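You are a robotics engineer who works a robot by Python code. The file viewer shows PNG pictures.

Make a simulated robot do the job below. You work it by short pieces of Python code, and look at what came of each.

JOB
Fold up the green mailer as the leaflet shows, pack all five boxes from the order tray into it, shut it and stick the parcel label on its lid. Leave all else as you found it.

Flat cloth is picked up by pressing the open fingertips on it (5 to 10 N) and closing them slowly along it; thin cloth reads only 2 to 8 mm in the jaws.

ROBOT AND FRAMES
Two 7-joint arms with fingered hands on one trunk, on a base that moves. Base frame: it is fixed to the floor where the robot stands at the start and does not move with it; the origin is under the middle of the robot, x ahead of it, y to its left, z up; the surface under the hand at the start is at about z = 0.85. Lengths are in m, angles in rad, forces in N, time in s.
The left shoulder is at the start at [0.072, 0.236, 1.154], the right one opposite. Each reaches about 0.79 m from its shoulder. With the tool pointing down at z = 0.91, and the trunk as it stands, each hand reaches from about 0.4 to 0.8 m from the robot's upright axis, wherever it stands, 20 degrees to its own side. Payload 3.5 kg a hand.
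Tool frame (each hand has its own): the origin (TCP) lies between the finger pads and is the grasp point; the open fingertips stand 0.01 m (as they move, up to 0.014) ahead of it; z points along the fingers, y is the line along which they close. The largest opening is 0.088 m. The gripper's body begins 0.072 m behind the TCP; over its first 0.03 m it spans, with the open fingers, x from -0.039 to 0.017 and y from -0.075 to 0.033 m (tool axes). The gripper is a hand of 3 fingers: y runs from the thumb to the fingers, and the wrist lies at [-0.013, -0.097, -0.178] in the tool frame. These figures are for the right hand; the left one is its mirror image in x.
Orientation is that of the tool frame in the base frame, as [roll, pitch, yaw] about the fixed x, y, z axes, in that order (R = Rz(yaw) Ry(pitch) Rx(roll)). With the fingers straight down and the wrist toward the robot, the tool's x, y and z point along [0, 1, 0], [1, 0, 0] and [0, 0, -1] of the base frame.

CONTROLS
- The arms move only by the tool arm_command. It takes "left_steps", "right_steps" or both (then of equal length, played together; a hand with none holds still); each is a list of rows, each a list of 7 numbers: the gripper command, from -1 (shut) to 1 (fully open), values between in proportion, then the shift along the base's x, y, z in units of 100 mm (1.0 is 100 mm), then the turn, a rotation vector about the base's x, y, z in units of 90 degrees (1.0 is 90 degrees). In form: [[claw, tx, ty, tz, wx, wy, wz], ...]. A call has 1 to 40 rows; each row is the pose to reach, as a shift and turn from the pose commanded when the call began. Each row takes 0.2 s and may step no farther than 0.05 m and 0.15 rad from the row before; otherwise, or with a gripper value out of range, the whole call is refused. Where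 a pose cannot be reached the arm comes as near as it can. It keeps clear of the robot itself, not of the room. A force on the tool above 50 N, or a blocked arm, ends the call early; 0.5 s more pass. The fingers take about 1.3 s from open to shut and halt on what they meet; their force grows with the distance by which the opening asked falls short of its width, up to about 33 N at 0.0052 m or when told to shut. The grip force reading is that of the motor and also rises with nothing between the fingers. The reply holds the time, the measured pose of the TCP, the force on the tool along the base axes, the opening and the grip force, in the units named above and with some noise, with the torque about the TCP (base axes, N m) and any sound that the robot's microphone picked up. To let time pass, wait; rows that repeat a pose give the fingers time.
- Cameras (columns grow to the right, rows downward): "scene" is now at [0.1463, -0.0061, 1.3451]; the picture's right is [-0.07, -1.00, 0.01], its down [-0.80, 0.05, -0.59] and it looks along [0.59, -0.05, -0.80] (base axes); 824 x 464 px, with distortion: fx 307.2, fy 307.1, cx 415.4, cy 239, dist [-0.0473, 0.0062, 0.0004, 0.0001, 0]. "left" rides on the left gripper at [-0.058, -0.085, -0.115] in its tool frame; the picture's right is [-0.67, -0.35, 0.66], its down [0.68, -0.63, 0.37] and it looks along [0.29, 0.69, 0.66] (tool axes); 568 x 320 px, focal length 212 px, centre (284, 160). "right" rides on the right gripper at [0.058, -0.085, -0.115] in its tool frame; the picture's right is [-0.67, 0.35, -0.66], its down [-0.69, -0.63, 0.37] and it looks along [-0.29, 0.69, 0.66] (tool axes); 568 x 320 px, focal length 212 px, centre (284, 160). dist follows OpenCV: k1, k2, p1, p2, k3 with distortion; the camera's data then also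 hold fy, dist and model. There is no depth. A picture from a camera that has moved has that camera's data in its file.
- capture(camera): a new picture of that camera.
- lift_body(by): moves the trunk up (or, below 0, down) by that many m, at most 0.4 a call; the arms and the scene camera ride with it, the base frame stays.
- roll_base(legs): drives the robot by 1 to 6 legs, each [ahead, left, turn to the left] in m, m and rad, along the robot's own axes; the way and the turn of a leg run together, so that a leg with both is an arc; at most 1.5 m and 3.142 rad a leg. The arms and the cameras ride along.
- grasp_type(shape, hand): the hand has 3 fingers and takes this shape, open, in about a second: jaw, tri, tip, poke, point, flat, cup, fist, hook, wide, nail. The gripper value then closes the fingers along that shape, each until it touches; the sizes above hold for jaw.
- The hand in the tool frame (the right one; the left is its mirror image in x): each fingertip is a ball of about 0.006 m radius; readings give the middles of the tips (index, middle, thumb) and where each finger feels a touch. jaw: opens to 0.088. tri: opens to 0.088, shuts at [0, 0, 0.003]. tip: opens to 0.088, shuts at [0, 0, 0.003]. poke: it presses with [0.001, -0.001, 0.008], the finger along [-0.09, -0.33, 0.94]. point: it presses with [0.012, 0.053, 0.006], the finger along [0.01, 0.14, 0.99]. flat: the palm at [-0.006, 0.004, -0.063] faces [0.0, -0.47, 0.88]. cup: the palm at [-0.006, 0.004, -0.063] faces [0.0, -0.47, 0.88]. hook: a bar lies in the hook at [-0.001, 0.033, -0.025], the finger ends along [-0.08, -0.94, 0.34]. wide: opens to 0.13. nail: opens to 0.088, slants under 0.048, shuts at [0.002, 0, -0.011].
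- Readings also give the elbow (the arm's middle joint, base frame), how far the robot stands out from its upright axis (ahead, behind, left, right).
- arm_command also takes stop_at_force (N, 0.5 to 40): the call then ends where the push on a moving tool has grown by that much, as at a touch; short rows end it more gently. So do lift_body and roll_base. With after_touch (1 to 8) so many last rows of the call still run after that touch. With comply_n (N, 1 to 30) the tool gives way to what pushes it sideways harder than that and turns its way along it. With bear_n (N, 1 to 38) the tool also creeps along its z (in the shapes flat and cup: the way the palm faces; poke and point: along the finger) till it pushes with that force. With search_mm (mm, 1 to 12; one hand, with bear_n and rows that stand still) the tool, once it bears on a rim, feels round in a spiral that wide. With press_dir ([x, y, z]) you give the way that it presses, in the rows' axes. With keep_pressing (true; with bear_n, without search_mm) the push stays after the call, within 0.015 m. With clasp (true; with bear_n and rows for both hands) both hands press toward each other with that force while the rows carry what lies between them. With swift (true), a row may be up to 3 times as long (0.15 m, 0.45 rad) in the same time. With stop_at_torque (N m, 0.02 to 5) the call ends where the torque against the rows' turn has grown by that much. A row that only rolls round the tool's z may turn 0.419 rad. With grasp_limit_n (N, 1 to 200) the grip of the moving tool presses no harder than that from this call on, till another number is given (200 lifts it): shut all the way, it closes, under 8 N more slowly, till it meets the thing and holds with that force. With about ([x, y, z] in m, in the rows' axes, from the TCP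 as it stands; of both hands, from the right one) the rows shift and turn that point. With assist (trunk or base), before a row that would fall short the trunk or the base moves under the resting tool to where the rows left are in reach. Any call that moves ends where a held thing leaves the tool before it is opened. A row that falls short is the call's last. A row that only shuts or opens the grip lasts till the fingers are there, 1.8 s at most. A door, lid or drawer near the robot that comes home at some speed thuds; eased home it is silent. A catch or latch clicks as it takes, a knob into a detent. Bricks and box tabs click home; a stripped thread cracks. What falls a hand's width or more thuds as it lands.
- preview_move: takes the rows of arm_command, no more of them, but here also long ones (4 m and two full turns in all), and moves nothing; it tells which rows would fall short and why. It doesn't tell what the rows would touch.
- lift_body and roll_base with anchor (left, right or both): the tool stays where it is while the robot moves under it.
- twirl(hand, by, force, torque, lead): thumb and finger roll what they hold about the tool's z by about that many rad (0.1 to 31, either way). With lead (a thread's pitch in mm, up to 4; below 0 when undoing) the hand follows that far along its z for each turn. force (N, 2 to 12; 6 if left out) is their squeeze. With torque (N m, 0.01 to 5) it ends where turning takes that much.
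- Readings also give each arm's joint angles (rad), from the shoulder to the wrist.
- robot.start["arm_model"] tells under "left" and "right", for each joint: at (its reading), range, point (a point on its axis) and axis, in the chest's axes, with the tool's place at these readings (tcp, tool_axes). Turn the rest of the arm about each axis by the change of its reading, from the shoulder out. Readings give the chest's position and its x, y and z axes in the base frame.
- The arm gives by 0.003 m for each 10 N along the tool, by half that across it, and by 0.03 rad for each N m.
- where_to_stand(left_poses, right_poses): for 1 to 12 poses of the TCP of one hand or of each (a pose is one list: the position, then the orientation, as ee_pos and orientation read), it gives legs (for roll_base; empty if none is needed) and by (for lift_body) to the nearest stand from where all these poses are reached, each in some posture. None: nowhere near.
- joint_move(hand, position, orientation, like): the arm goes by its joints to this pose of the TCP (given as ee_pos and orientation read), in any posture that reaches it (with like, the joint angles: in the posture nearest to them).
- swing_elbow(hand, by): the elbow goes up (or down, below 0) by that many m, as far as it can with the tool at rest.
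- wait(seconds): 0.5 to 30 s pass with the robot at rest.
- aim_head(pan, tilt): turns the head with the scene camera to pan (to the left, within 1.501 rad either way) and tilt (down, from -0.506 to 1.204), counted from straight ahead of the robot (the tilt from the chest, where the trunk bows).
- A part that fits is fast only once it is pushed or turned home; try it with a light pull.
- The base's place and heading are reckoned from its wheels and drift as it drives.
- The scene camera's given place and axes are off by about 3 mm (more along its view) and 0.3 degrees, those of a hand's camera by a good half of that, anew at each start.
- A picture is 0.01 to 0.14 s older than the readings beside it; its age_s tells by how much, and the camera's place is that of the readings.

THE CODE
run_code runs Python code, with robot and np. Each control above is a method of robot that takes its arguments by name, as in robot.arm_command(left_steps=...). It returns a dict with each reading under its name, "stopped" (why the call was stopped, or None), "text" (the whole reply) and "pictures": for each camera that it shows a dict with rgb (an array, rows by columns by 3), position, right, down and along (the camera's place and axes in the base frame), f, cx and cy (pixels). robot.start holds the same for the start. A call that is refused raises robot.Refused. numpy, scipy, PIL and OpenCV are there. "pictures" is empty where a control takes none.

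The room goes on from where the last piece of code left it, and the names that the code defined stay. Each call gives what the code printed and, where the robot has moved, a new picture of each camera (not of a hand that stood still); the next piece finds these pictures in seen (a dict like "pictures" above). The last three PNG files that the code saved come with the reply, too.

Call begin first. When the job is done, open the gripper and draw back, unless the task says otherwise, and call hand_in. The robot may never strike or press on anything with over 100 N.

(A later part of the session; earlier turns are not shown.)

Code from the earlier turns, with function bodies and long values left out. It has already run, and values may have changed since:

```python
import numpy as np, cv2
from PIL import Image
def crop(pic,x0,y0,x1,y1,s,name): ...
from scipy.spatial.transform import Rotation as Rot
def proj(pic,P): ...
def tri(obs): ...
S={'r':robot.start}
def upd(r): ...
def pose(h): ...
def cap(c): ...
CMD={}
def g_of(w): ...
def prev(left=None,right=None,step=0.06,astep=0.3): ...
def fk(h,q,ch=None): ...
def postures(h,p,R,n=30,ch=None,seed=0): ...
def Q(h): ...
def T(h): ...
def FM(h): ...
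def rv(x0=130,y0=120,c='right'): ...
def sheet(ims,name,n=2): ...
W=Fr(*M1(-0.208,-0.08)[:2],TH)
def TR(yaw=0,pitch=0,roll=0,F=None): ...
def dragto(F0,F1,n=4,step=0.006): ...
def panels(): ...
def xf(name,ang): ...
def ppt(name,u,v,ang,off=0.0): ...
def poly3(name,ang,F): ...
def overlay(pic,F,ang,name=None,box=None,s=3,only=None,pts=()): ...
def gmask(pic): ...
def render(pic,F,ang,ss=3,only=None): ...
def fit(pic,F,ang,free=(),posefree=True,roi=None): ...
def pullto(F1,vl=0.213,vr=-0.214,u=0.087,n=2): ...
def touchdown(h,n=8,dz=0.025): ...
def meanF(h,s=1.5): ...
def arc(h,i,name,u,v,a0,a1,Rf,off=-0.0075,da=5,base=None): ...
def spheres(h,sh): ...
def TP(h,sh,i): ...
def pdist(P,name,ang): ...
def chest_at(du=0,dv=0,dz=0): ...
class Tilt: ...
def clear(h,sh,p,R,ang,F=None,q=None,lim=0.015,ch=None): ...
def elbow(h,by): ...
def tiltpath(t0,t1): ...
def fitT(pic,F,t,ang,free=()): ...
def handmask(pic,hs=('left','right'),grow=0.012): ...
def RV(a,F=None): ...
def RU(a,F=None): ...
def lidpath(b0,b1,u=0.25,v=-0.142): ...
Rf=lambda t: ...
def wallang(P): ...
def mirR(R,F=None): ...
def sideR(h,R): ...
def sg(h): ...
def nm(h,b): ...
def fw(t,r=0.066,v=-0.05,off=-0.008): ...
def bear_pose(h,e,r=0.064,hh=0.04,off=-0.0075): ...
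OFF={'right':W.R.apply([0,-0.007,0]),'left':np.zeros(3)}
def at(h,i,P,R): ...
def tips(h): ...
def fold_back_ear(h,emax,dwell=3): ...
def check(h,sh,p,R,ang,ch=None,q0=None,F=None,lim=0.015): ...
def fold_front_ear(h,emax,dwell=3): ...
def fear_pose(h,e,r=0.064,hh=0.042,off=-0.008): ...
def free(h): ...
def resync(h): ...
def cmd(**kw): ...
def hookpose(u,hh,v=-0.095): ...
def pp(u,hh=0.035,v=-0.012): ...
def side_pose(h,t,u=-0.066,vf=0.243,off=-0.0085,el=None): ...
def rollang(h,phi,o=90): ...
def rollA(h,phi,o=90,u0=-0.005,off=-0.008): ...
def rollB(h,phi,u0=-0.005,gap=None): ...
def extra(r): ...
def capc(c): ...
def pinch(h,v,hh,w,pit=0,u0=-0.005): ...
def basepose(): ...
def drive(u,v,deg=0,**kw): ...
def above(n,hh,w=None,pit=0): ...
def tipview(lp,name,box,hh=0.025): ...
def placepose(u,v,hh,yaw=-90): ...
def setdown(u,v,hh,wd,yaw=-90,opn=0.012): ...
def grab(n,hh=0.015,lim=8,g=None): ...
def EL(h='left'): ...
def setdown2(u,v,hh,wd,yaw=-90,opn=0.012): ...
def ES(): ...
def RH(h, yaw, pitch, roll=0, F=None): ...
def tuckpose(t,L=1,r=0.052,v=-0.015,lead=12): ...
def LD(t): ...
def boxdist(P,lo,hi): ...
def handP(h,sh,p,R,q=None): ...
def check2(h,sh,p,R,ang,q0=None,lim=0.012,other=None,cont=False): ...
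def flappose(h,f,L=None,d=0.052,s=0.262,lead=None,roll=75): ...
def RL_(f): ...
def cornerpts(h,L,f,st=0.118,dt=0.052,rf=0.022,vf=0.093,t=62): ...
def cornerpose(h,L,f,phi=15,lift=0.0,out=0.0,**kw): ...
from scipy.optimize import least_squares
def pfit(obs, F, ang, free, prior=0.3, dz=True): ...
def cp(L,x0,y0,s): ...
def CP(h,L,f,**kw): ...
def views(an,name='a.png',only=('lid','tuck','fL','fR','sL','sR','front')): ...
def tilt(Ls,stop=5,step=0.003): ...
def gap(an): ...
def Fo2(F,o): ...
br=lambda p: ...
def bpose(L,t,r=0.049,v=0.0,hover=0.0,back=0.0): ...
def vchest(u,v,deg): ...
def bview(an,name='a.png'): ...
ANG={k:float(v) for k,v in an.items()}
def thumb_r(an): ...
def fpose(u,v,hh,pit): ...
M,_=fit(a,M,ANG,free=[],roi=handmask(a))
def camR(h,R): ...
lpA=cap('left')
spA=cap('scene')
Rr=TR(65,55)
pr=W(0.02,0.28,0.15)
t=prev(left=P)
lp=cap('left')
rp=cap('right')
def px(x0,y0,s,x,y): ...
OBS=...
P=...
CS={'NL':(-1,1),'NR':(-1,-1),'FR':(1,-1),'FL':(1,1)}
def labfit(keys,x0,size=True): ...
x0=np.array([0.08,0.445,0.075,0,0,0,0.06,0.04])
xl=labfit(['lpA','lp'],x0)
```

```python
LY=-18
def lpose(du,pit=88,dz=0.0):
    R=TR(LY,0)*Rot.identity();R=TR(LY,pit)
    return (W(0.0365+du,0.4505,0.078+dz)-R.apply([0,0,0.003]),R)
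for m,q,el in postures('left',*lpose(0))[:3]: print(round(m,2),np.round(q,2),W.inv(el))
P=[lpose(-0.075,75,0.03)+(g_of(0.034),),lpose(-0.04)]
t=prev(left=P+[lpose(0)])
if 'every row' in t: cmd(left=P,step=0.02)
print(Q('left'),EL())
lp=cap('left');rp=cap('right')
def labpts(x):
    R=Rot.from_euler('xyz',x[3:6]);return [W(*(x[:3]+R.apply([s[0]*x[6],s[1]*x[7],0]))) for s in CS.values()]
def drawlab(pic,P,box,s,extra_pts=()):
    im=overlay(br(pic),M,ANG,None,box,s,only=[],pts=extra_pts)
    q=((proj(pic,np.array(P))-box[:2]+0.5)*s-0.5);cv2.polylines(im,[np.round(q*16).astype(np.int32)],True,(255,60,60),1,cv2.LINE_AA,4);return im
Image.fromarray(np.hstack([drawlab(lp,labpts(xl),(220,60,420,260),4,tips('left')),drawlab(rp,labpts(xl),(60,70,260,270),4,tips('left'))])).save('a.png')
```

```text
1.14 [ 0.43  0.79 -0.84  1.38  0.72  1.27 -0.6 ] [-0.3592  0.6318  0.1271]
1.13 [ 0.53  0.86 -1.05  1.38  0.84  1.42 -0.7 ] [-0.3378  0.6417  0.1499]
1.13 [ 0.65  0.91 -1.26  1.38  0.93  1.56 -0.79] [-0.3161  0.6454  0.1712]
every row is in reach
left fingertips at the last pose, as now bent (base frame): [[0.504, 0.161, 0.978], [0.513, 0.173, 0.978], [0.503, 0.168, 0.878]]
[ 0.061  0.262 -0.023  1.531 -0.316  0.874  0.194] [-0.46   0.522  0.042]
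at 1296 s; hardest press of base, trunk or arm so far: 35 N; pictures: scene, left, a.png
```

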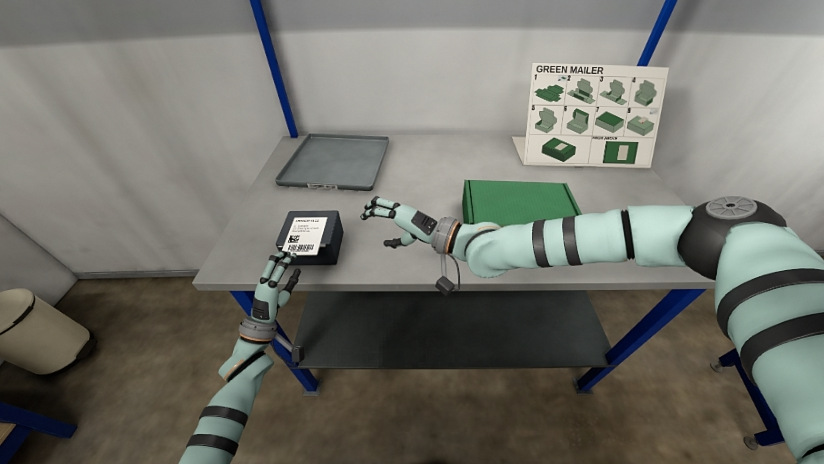

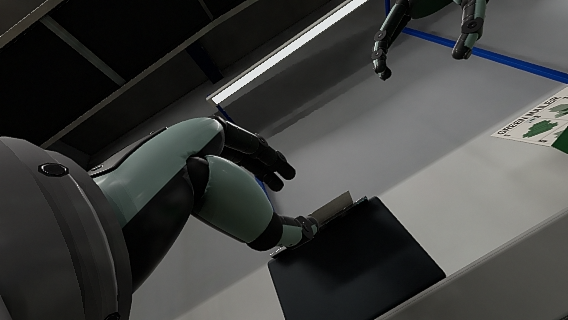

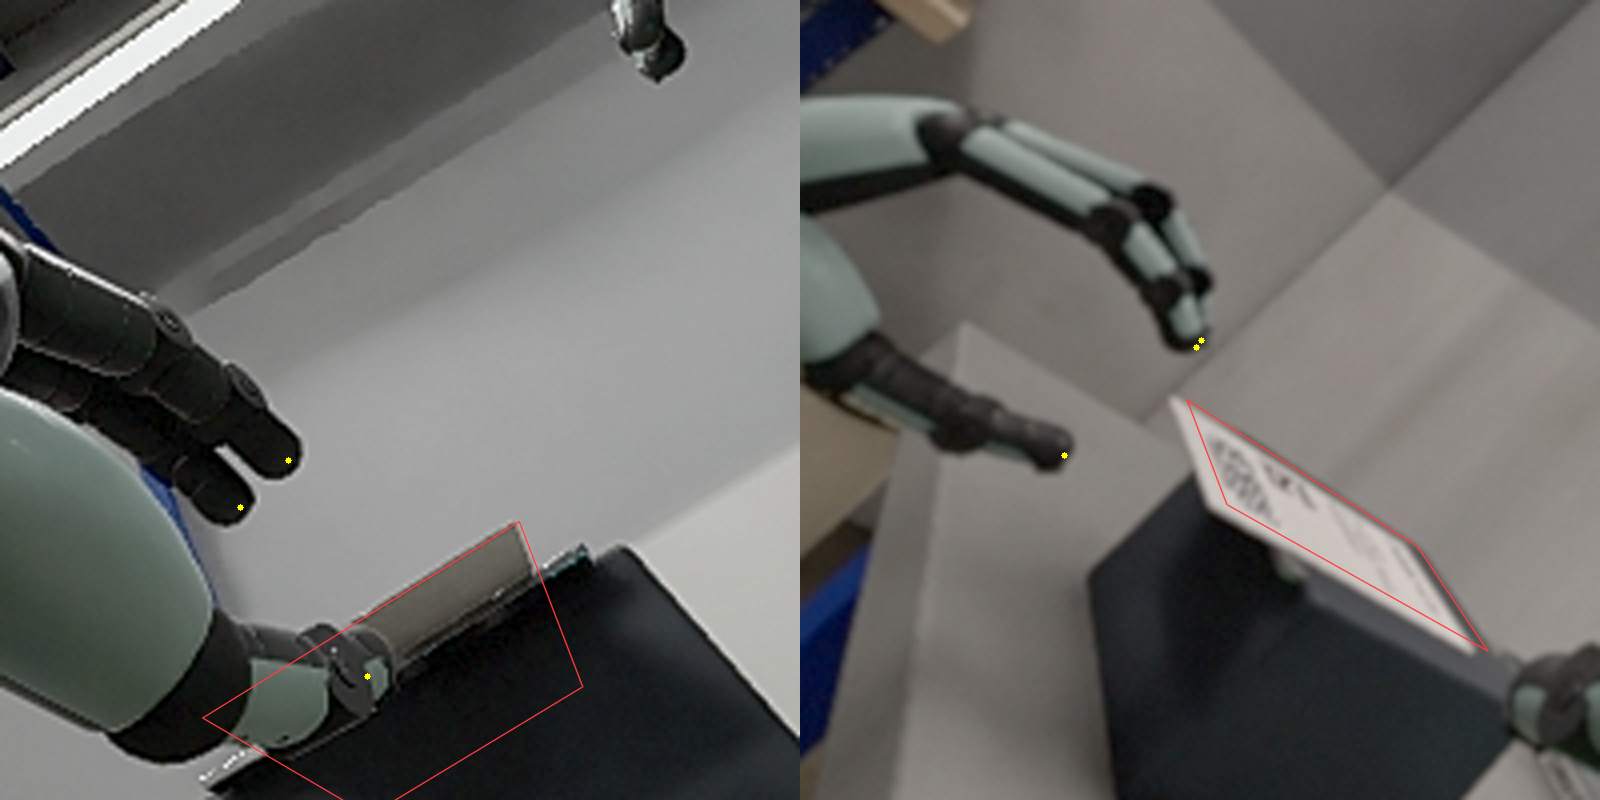

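```python
r=cmd(left=[lpose(0,89)],step=0.004,stop_at_force=2);print(r['stopped'],[W.inv(t) for t in tips('left')],S['r'].get('left_touch'))
r=cmd(left=[(None,None,g_of(0.012),5)]);print([W.inv(t) for t in tips('left')],S['r'].get('left_touch'))
lp=cap('left');rp=cap('right')
Image.fromarray(np.hstack([drawlab(lp,labpts(xl),(220,110,380,270),5,tips('left')),drawlab(rp,labpts(xl),(100,110,260,270),5)])).save('a.png')
```

```text
None [array([0.0368, 0.4429, 0.0991]), array([0.0412, 0.4566, 0.099 ]), array([0.0364, 0.4486, 0.0525])] None
[array([0.0363, 0.4439, 0.0885]), array([0.0401, 0.4571, 0.0889]), array([0.0364, 0.4485, 0.0637])] None
at 1300 s; hardest press of base, trunk or arm so far: 35 N; pictures: scene, left, a.png
```

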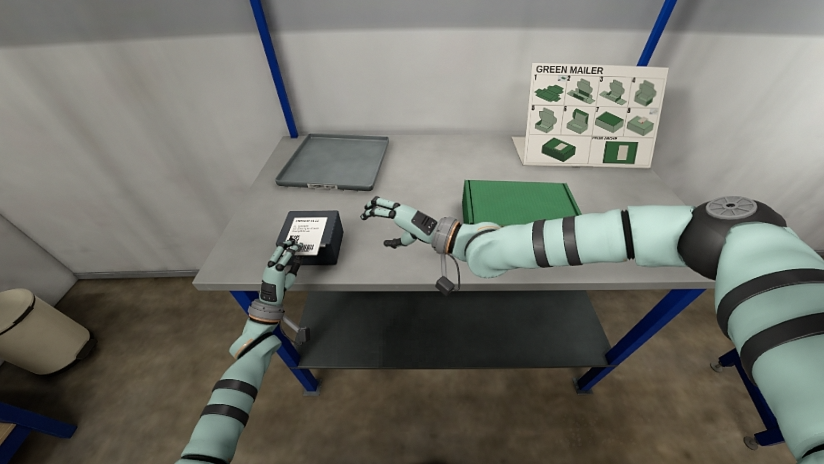

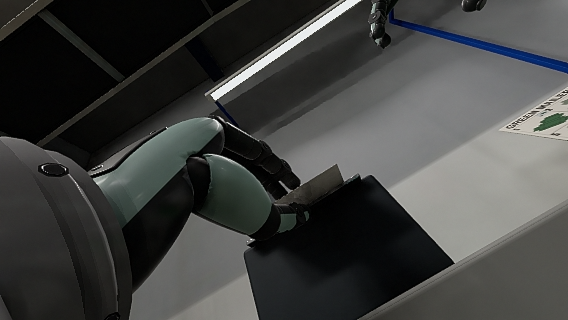

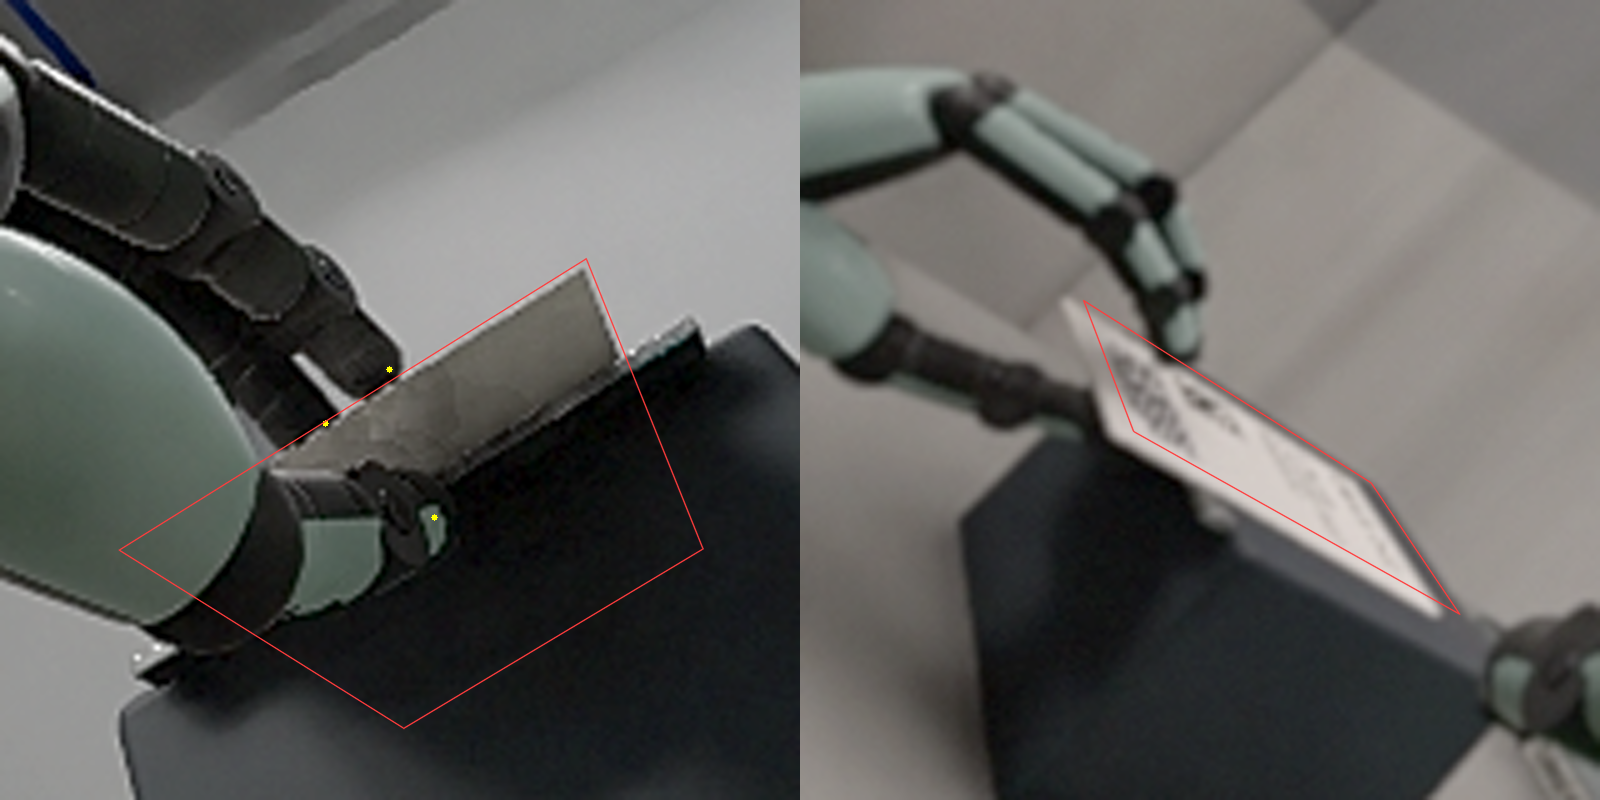

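```python
cmd(left=[(CMD['left'][0]+[0,0,0.0015],None,None,2)])
r=cmd(left=[(None,None,-1,4)],grasp_limit_n=14);print(r['left_width'],r['left_gripper_force'],r.get('left_touch'),r['left_wrist_force'])
rp0=cap('right')
r=cmd(left=[(CMD['left'][0]+W.R.apply([-0.008,0,0.006]),None)],step=0.001,stop_at_force=5);print(r['stopped'],r['left_width'],r.get('left_touch'),W.R.inv().apply(r['left_wrist_force']))
lp=cap('left');rp=cap('right')
Image.fromarray(np.hstack([drawlab(lp,labpts(xl),(220,110,380,270),4),drawlab(rp0,labpts(xl),(100,110,260,270),4),drawlab(rp,labpts(xl),(100,110,260,270),4)])).save('a.png')
```

```text
0.0002 13.6 [[-0.009, -0.0022, 0.0032], [0.0101, -0.001, 0.0026], [0.0, -0.0024, 0.0018]] [0.2, 0.5, 0.3]
None 0.0002 [[-0.0062, -0.0019, 0.0031], [0.0091, -0.0011, 0.0031], [-0.0009, -0.0022, 0.0032]] [ 0.7047 -0.3367  0.2   ]
at 1305 s; hardest press of base, trunk or arm so far: 35 N; pictures: scene, left, a.png
```

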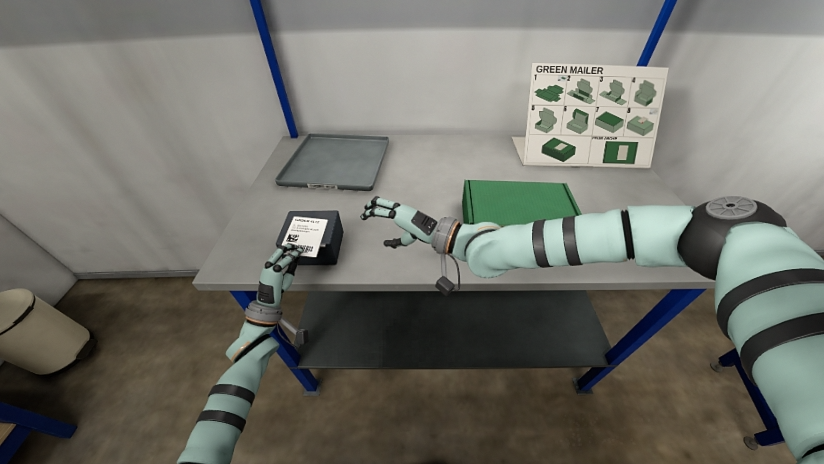

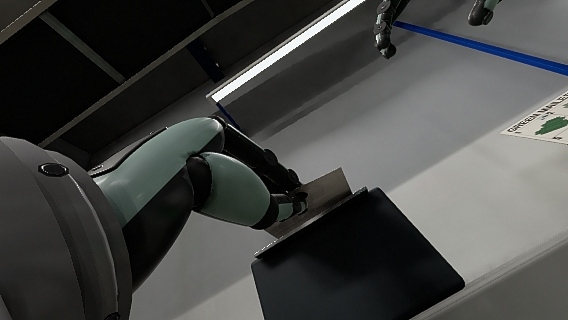

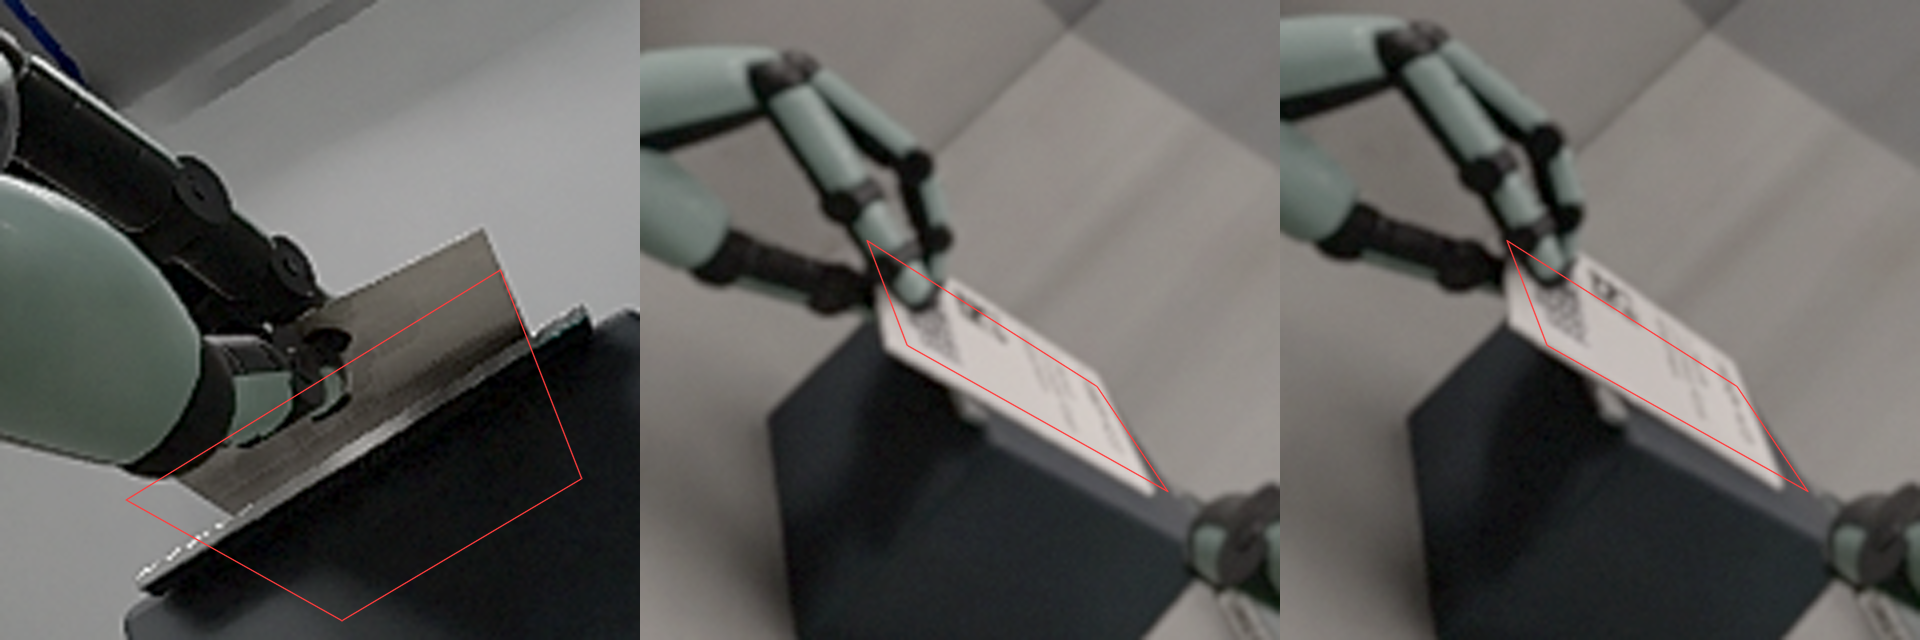

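```python
r=cmd(left=[(CMD['left'][0]+W.R.apply([-0.004,0,0.03]),None)],step=0.003,stop_at_force=4);print(r['stopped'],r['left_width'],r.get('left_touch'),W.R.inv().apply(r['left_wrist_force']))
lp0=cap('left');rp0=cap('right')
r=upd(robot.wait(seconds=4));print(r.get('left_touch'))
lp=cap('left');rp=cap('right');sp=cap('scene')
Z=lambda p,b,s:cv2.resize(br(p)['rgb'][b[1]:b[3],b[0]:b[2]],None,fx=s,fy=s,interpolation=cv2.INTER_CUBIC)
Image.fromarray(np.vstack([np.hstack([Z(lp0,(240,130,400,290),4),Z(lp,(240,130,400,290),4)]),np.hstack([Z(rp0,(110,100,270,260),4),Z(rp,(110,100,270,260),4)])])).save('a.png')
crop(sp,255,190,355,275,9,'b.png')
```

```text
None 0.0002 [[-0.0034, -0.0017, 0.0027], [0.0099, 0.0012, 0.0032], [0.0013, -0.0008, 0.0025]] [-0.1725  0.6784  0.9   ]
[[-0.0027, 0.0006, 0.0033], [0.0069, -0.0014, 0.0023], [0.0001, -0.0016, 0.0018]]
at 1311 s; hardest press of base, trunk or arm so far: 35 N; pictures: scene, left, a.png, b.png
```

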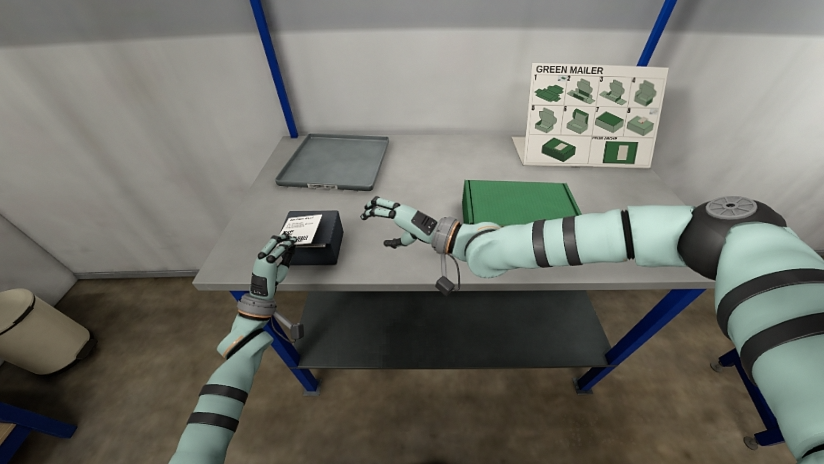

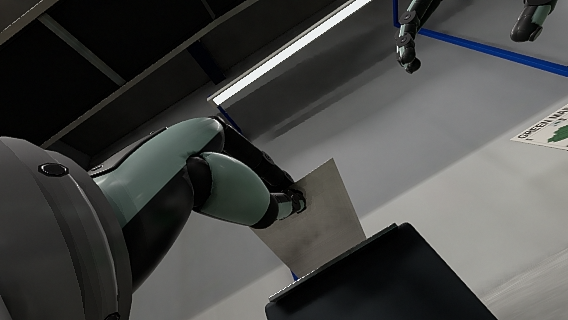

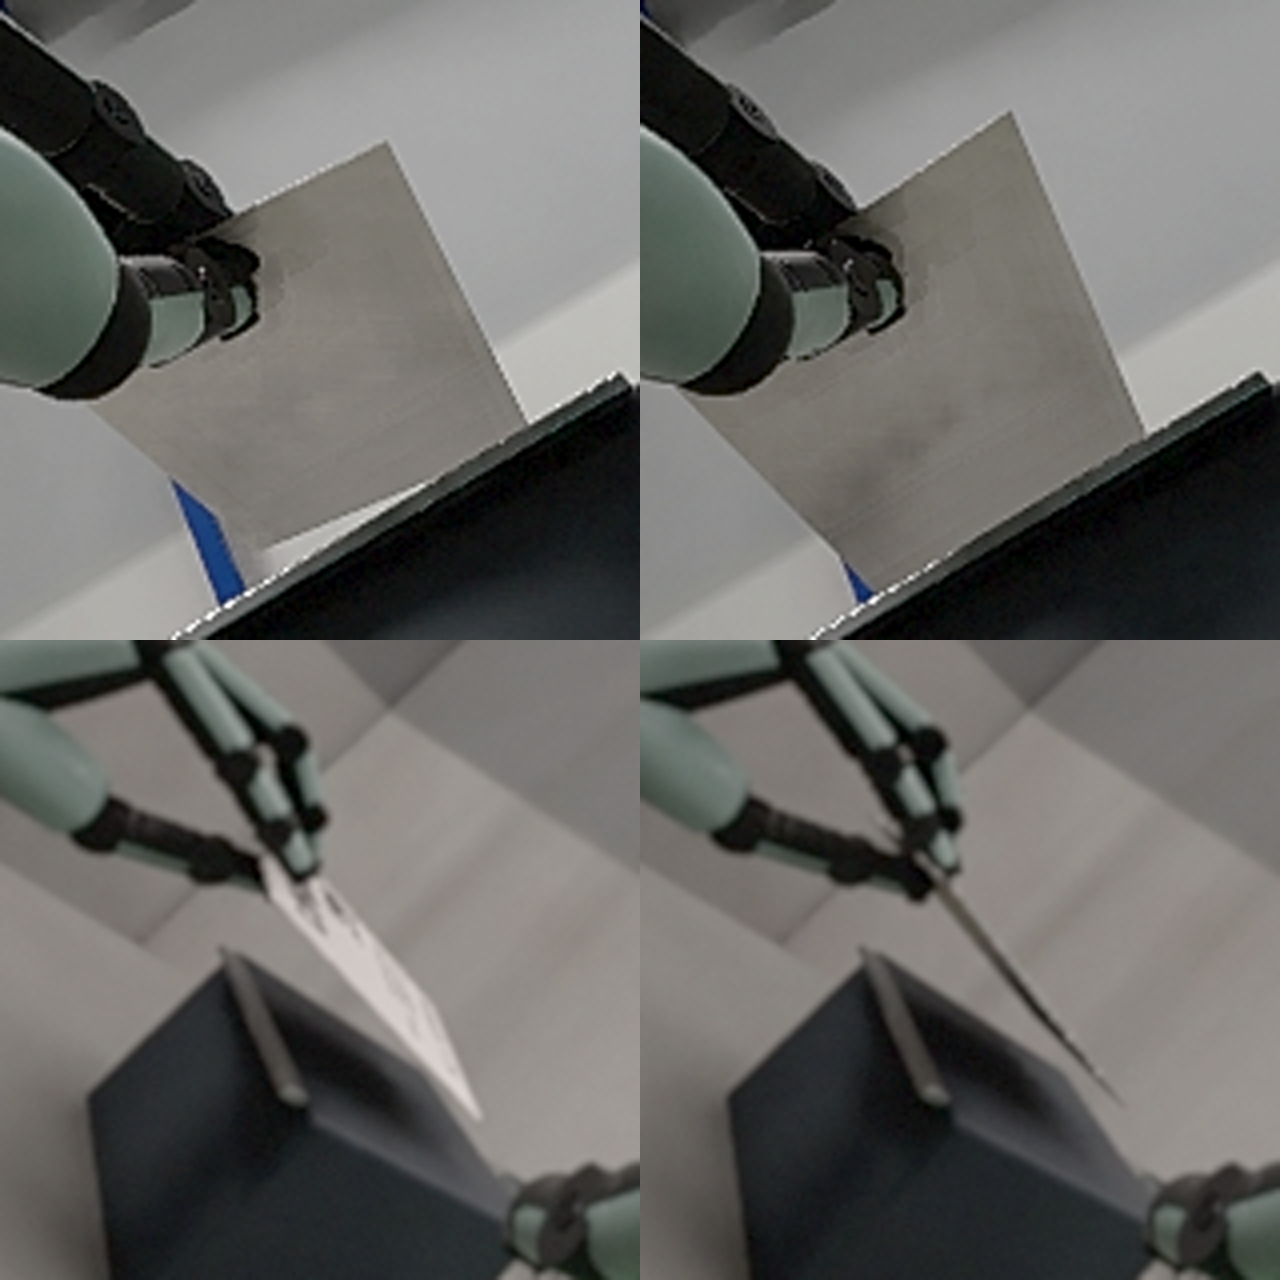

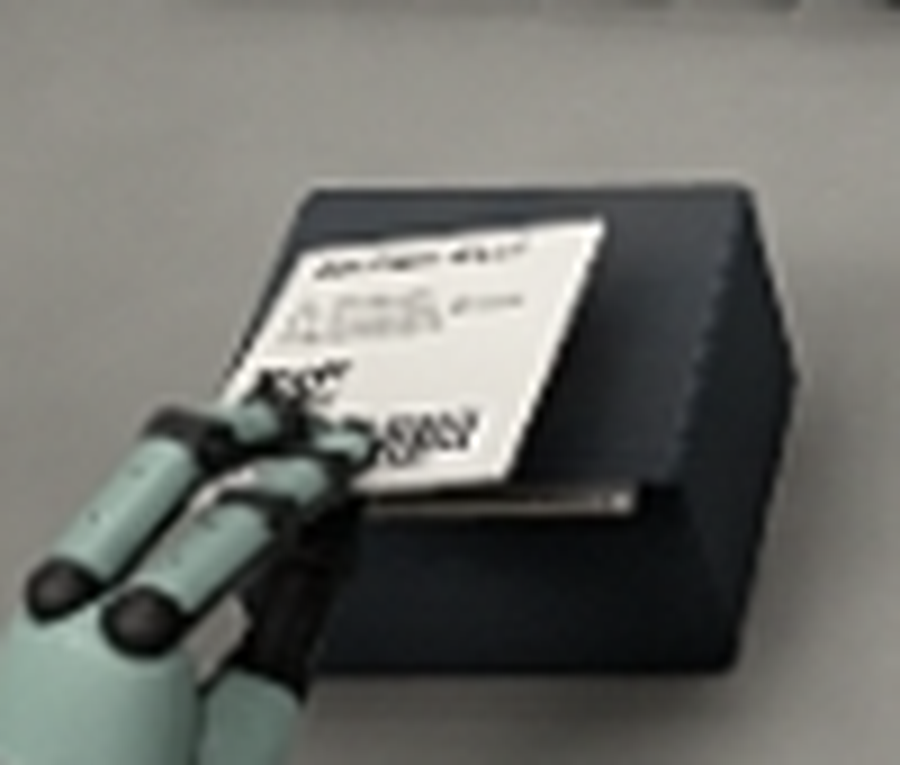

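```python
print(S['r']['left_fingertips'])
r=cmd(left=[(CMD['left'][0]+W.R.apply([0.004,0,0.012]),None,None,5)],step=0.003,grasp_limit_n=7);print(r['left_gripper_force'],r['left_fingertips'],r.get('left_touch'))
ims=[]
for k in range(4):
    lp=cap('left');rp=cap('right');ims.append(np.vstack([Z(lp,(240,130,400,290),3),Z(rp,(110,90,270,250),3)]))
    if k<3: r=upd(robot.wait(seconds=2));print(r['left_fingertips'],r.get('left_touch'))
Image.fromarray(np.hstack(ims)).save('a.png')
```

```text
[[-0.0015, 0.0055, 0.004], [0.0091, 0.0014, 0.0027], [0.0, -0.0043, 0.0024]]
7.4 [[-0.0052, 0.0031, 0.0042], [0.009, 0.0025, 0.0029], [0.0, -0.0057, 0.0013]] [[-0.0058, -0.0001, 0.003], [0.008, -0.0011, 0.0019], [0.0001, -0.0012, 0.0027]]
[[-0.006, 0.003, 0.003], [0.009, 0.0025, 0.0029], [0.0003, -0.006, 0.0015]] [[-0.0057, -0.0013, 0.0031], [0.0083, -0.001, 0.0024], [0.0006, -0.0019, 0.0027]]
[[-0.006, 0.003, 0.003], [0.009, 0.0025, 0.0029], [0.0003, -0.006, 0.0015]] [[-0.0057, -0.0014, 0.0027], [0.0083, -0.0011, 0.0019], [-0.0004, -0.0011, 0.0031]]
[[-0.006, 0.003, 0.003], [0.009, 0.0025, 0.0029], [0.0003, -0.006, 0.0015]] [[-0.0065, -0.002, 0.0033], [0.0083, -0.0006, 0.002], [-0.0002, -0.0008, 0.0031]]
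at 1319 s; hardest press of base, trunk or arm so far: 35 N; pictures: scene, left, a.png
```

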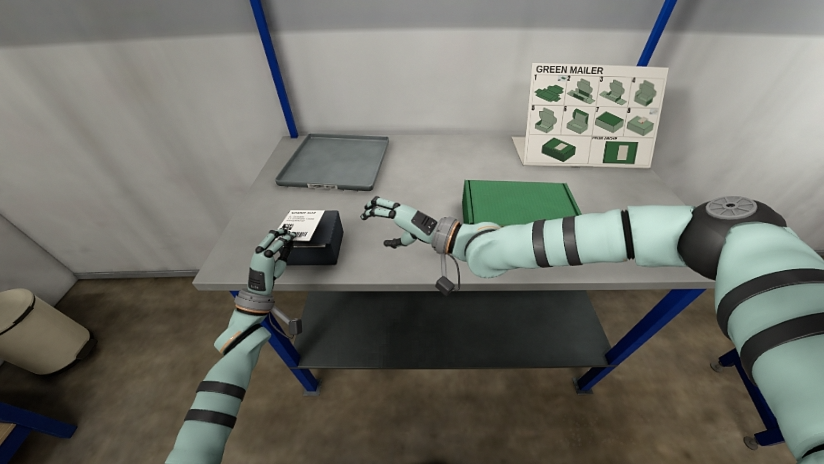

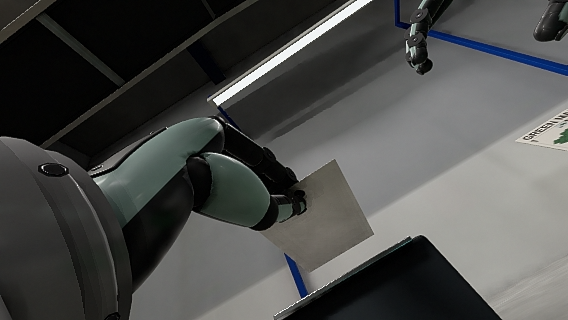

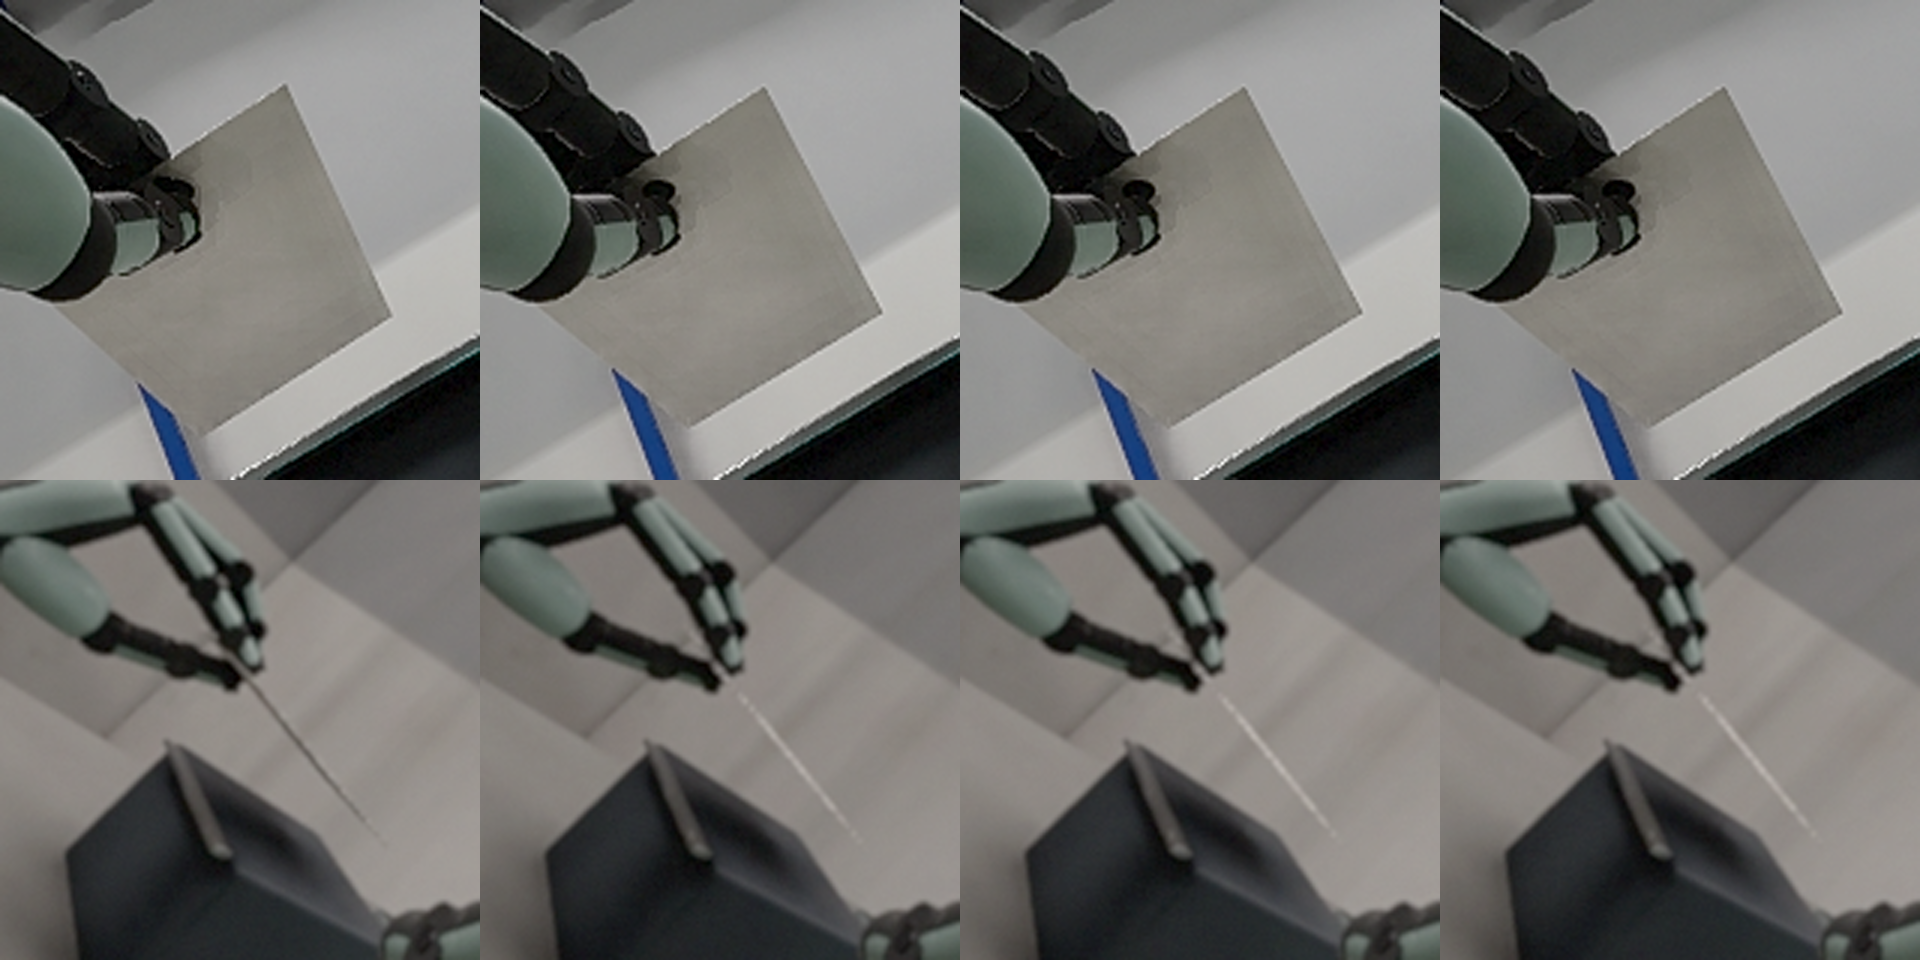

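```python
LA,LB=0.057,0.038
def labtool(lp,corners,x0=None):
    p,R=pose('left')
    # label frame in the tool frame: columns = along, left, up
    Rn=R.inv()*W.R
    def un(x): return x[:3],Rn*Rot.from_euler('xyz',x[3:6])
    def res(x):
        c,RL=un(x);out=[proj(lp,p+R.apply(c+RL.apply([CS[k][0]*LA,CS[k][1]*LB,0])))[0]-corners[k] for k in corners]
        out.append([(np.array([0.001,-0.0013,0.0028])-c)@RL.apply([0,0,1])*1000]);return np.concatenate(out)
    s=least_squares(res,np.r_[Rn.apply([0.043,0,-0.01]),0,0.25,0]);c,RL=un(s.x)
    print('rms',np.sqrt(np.mean(s.fun**2)).round(2),'rpy in W',np.round(np.degrees(s.x[3:6]),1),'pinch in label',np.round(RL.inv().apply(np.array([0.001,-0.0013,0.0028])-c),4));return c,RL
cL,RLt=labtool(lp,{'NR':px(240,130,3,284,87),'FR':px(240,130,3,402,313),'FL':px(240,130,3,210,428)})
P=[(W(-0.01,0.12,0.22),TR(55,40)),(W(-0.03,-0.14,0.25),TR(45,30))]
t=prev(right=P)
if 'every row' in t: cmd(right=P)
r=cmd(left=[(CMD['left'][0]+W.R.apply([0.0,0,0.03]),None),(W(0.03,0.445,0.18),TR(LY,76))],step=0.006,astep=0.03);print(r['stopped'],r['left_fingertips'],r.get('left_touch'))
lp=cap('left');Image.fromarray(Z(lp,(240,130,400,290),3)).save('a.png')
```

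```text
rms 0.44 rpy in W [ 0.3  9.6 -1.4] pinch in label [-0.0417  0.0007 -0.0003]
every row is in reach
right fingertips at the last pose, as now bent (base frame): [[0.322, -0.373, 1.116], [0.329, -0.386, 1.116], [0.273, -0.408, 1.082]]
None [[-0.0043, 0.0037, 0.0036], [0.0083, 0.0028, 0.0026], [0.0001, -0.0053, 0.0019]] [[-0.0053, 0.0, 0.0028], [0.0096, -0.0012, 0.0031], [0.0004, -0.0007, 0.0024]]
at 1327 s; hardest press of base, trunk or arm so far: 35 N; pictures: scene, right, left, a.png
```

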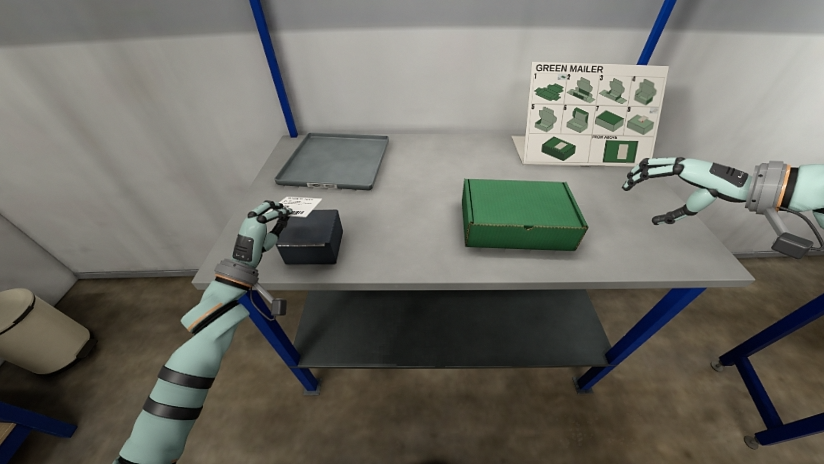

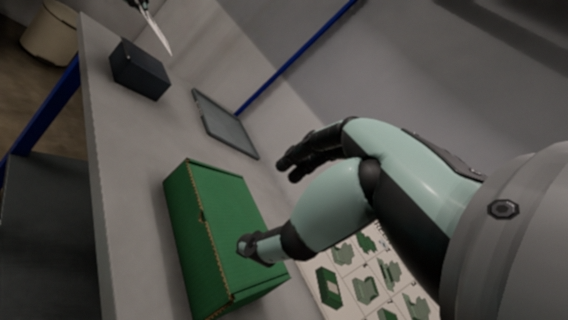

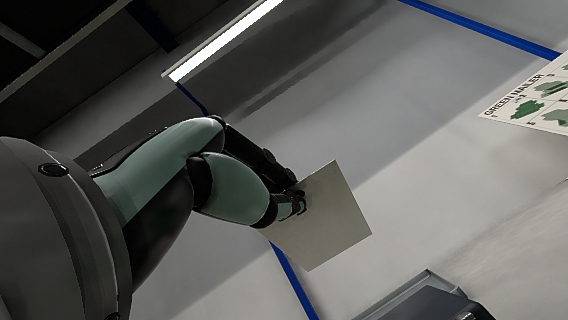

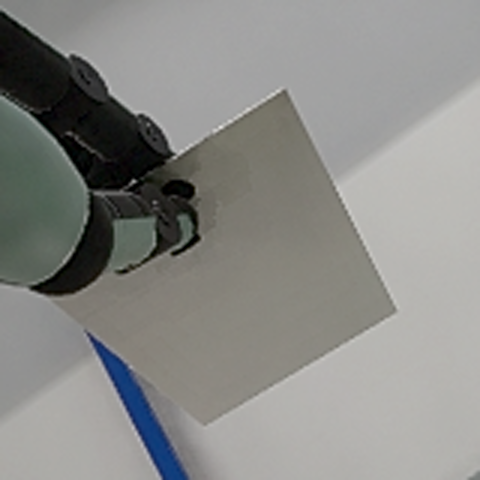

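```python
drive(-0.51,0.03,-3)
print(S['r']['left_fingertips'],S['r'].get('left_touch'),W.inv(pose('left')[0]),W.inv(pose('right')[0]))
lp=cap('left');a=cap('scene');Image.fromarray(Z(lp,(240,130,400,290),3)).save('a.png')
M,_=fit(a,M,ANG,free=[],roi=handmask(a));overlay(a,M,ANG,'b.png',(340,150,560,290),5,only=('lid','sL','sR','front','back'))
```

```text
base [-0.5063  0.0382] -2.8 None ['left_touch: [[-0.0058, 0.0002, 0.003], [0.01, -0.001, 0.0016], [0.0001, -0.0011, 0.0035]]', 'hardest press of base, trunk or arm so far: 35 N', 'stops so far: 1']
[[-0.0043, 0.0037, 0.0036], [0.0098, 0.0034, 0.003], [0.0001, -0.0053, 0.0019]] [[-0.0058, 0.0002, 0.003], [0.01, -0.001, 0.0016], [0.0001, -0.0011, 0.0035]] [0.0521 0.2497 0.1801] [-0.0361 -0.3348  0.2502]
fit 256 [ 0.1883 -0.0495] -3.01 {}
at 1329 s; hardest press of base, trunk or arm so far: 35 N; pictures: scene, right, left, a.png, b.png
```

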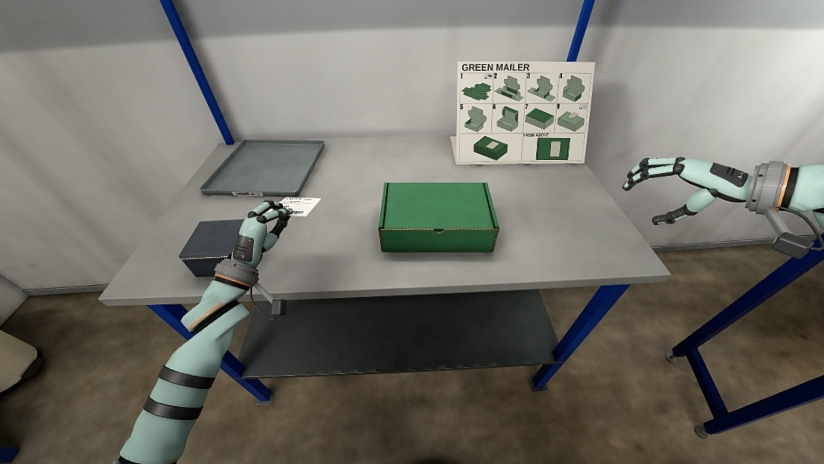

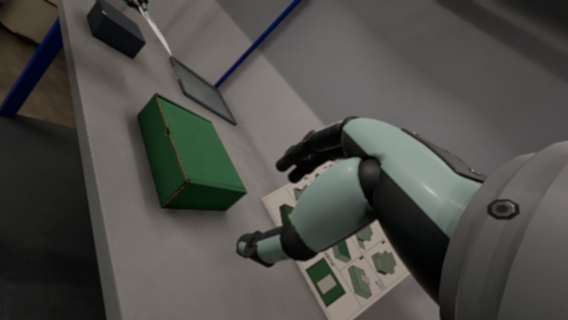

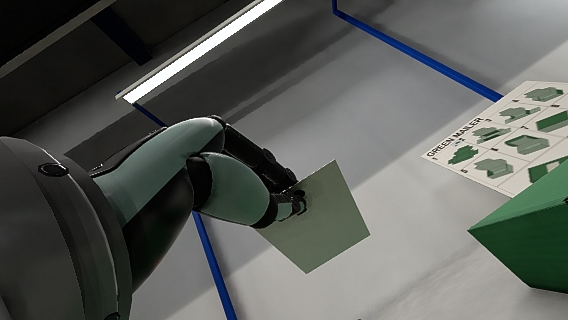

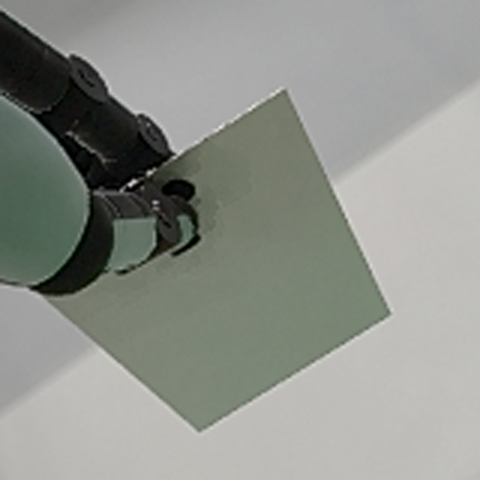

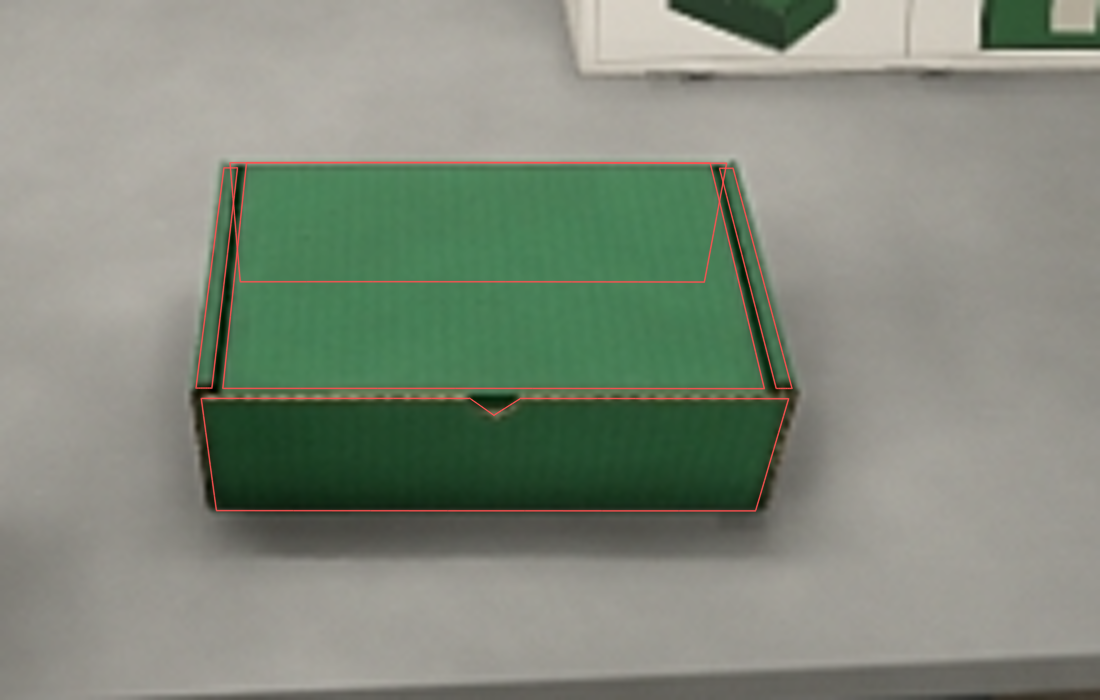

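```python
cL,RLt0=None,None
def labtool2(lp,corners,c0,R0):
    p,R=pose('left')
    def un(x): return c0+x[:3],R0*Rot.from_euler('xyz',x[3:6])
    def res(x):
        c,RL=un(x);out=[proj(lp,p+R.apply(c+RL.apply([CS[k][0]*LA,CS[k][1]*LB,0])))[0]-corners[k] for k in corners]
        out.append([(np.array([0.001,-0.0013,0.0028])-c)@RL.apply([0,0,1])*1000]);return np.concatenate(out)
    s=least_squares(res,np.zeros(6));c,RL=un(s.x)
    print('rms',np.sqrt(np.mean(s.fun**2)).round(2),'change',np.round(s.x[:3]*1e3,1),np.round(np.degrees(s.x[3:6]),1),'pinch in label',np.round(RL.inv().apply(np.array([0.001,-0.0013,0.0028])-c),4));return c,RL
cL,RLt=labtool2(lp,{'NR':px(240,130,3,286,88),'FR':px(240,130,3,391,314),'FL':px(240,130,3,199,433)},RLt.apply([0.0417,0,0])+[0.001,-0.0013,0.0028],RLt)
drive(-0.425,0.03,-3)
a=cap('scene');M,_=fit(a,M,ANG,free=[],roi=handmask(a))
OFF['left']=M.R.apply([0.002,-0.004,0]);OFF['right']=M.R.apply([0.003,-0.007,0])
PIN=np.array([0.001,-0.0013,0.0028])
UF,VL,HF=0.058,-0.020,0.0815
DY=0.0
def laypose(al,hz,rel_=0.0):
    # label tilt al (deg), far edge hz above the lid; the tool is pitched rel_ deg further down than the label's seat
    RL=M.R*Rot.from_euler('z',DY,degrees=True)*Rot.from_euler('y',al,degrees=True)
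    pin=M(UF,VL,HF+hz)+RL.apply(RLt.inv().apply(PIN-cL)-[LA,0,0])
    R=M.R*Rot.from_euler('z',DY,degrees=True)*Rot.from_euler('y',al+rel_,degrees=True)*RLt.inv()
    return (pin-R.apply(PIN)-OFF['left'],R)
q=Q('left')
for al,hz,rl in[(24,0.015,0),(24,0,0),(12,0,14),(10.5,0,17),(10.5,0,22)]:
    p,R=laypose(al,hz,rl);print(al,rl,M.inv(p),'pitch',round(np.degrees(np.arccos(-R.apply([0,0,1])[2]))),end=' ');q=check2('left','shut',p,R,ANG,q0=q,lim=0.03)
print(W.inv(fk('left',q)[2][3]))
```

```text
rms 0.18 change [-0.3  0.8 -1.6] [-1.6 -0.6  1.8] pinch in label [-0.0399  0.0011 -0.0001]
base [-0.4269  0.0333] -2.9 None ['left_touch: [[-0.0061, 0.0002, 0.0031], [0.0085, -0.0005, 0.0026], [0.0, -0.0012, 0.0027]]', 'hardest press of base, trunk or arm so far: 35 N', 'stops so far: 1']
fit 324 [ 0.1878 -0.0499] -2.82 {}
24 0 [-0.0351 -0.015   0.1379] pitch 75 left e 0.000 m 0.04 [ 0.38 -0.36 -0.21  1.4   0.01  0.25 -0.36] {}
24 0 [-0.0351 -0.015   0.1229] pitch 75 left e 0.000 m 0.05 [ 0.38 -0.35 -0.22  1.36  0.    0.31 -0.37] {'thumb-front': 24, 'thumb-lid': 24, 'thumb-tuck': 26, 'wrist-table': 29}
12 14 [-0.0413 -0.015   0.1037] pitch 73 left e 0.000 m 0.05 [ 0.35 -0.35 -0.23  1.34  0.    0.32 -0.37] {'thumb-front': 7, 'palm-front': 25, 'index-lid': 23, 'middle-lid': 22, 'thumb-lid': 7, 'thumb-tuck': 7, 'wrist-table': 15, 'arm-table': 30}
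10.5 17 [-0.0417 -0.015   0.1013] pitch 71 left e 0.000 m 0.04 [ 0.34 -0.36 -0.22  1.36  0.01  0.28 -0.36] {'thumb-front': 6, 'palm-front': 25, 'index-lid': 21, 'middle-lid': 19, 'thumb-lid': 5, 'thumb-tuck': 5, 'wrist-table': 16}
10.5 22 [-0.0415 -0.015   0.1015] pitch 67 left e 0.000 m 0.04 [ 0.34 -0.36 -0.24  1.42  0.53  0.14 -0.79] {'thumb-front': 10, 'palm-front': 30, 'index-lid': 21, 'middle-lid': 19, 'thumb-lid': 8, 'thumb-tuck': 9, 'wrist-table': 30}
[-0.2972  0.144   0.0658]
at 1330 s; hardest press of base, trunk or arm so far: 35 N; pictures: scene, right, left
```

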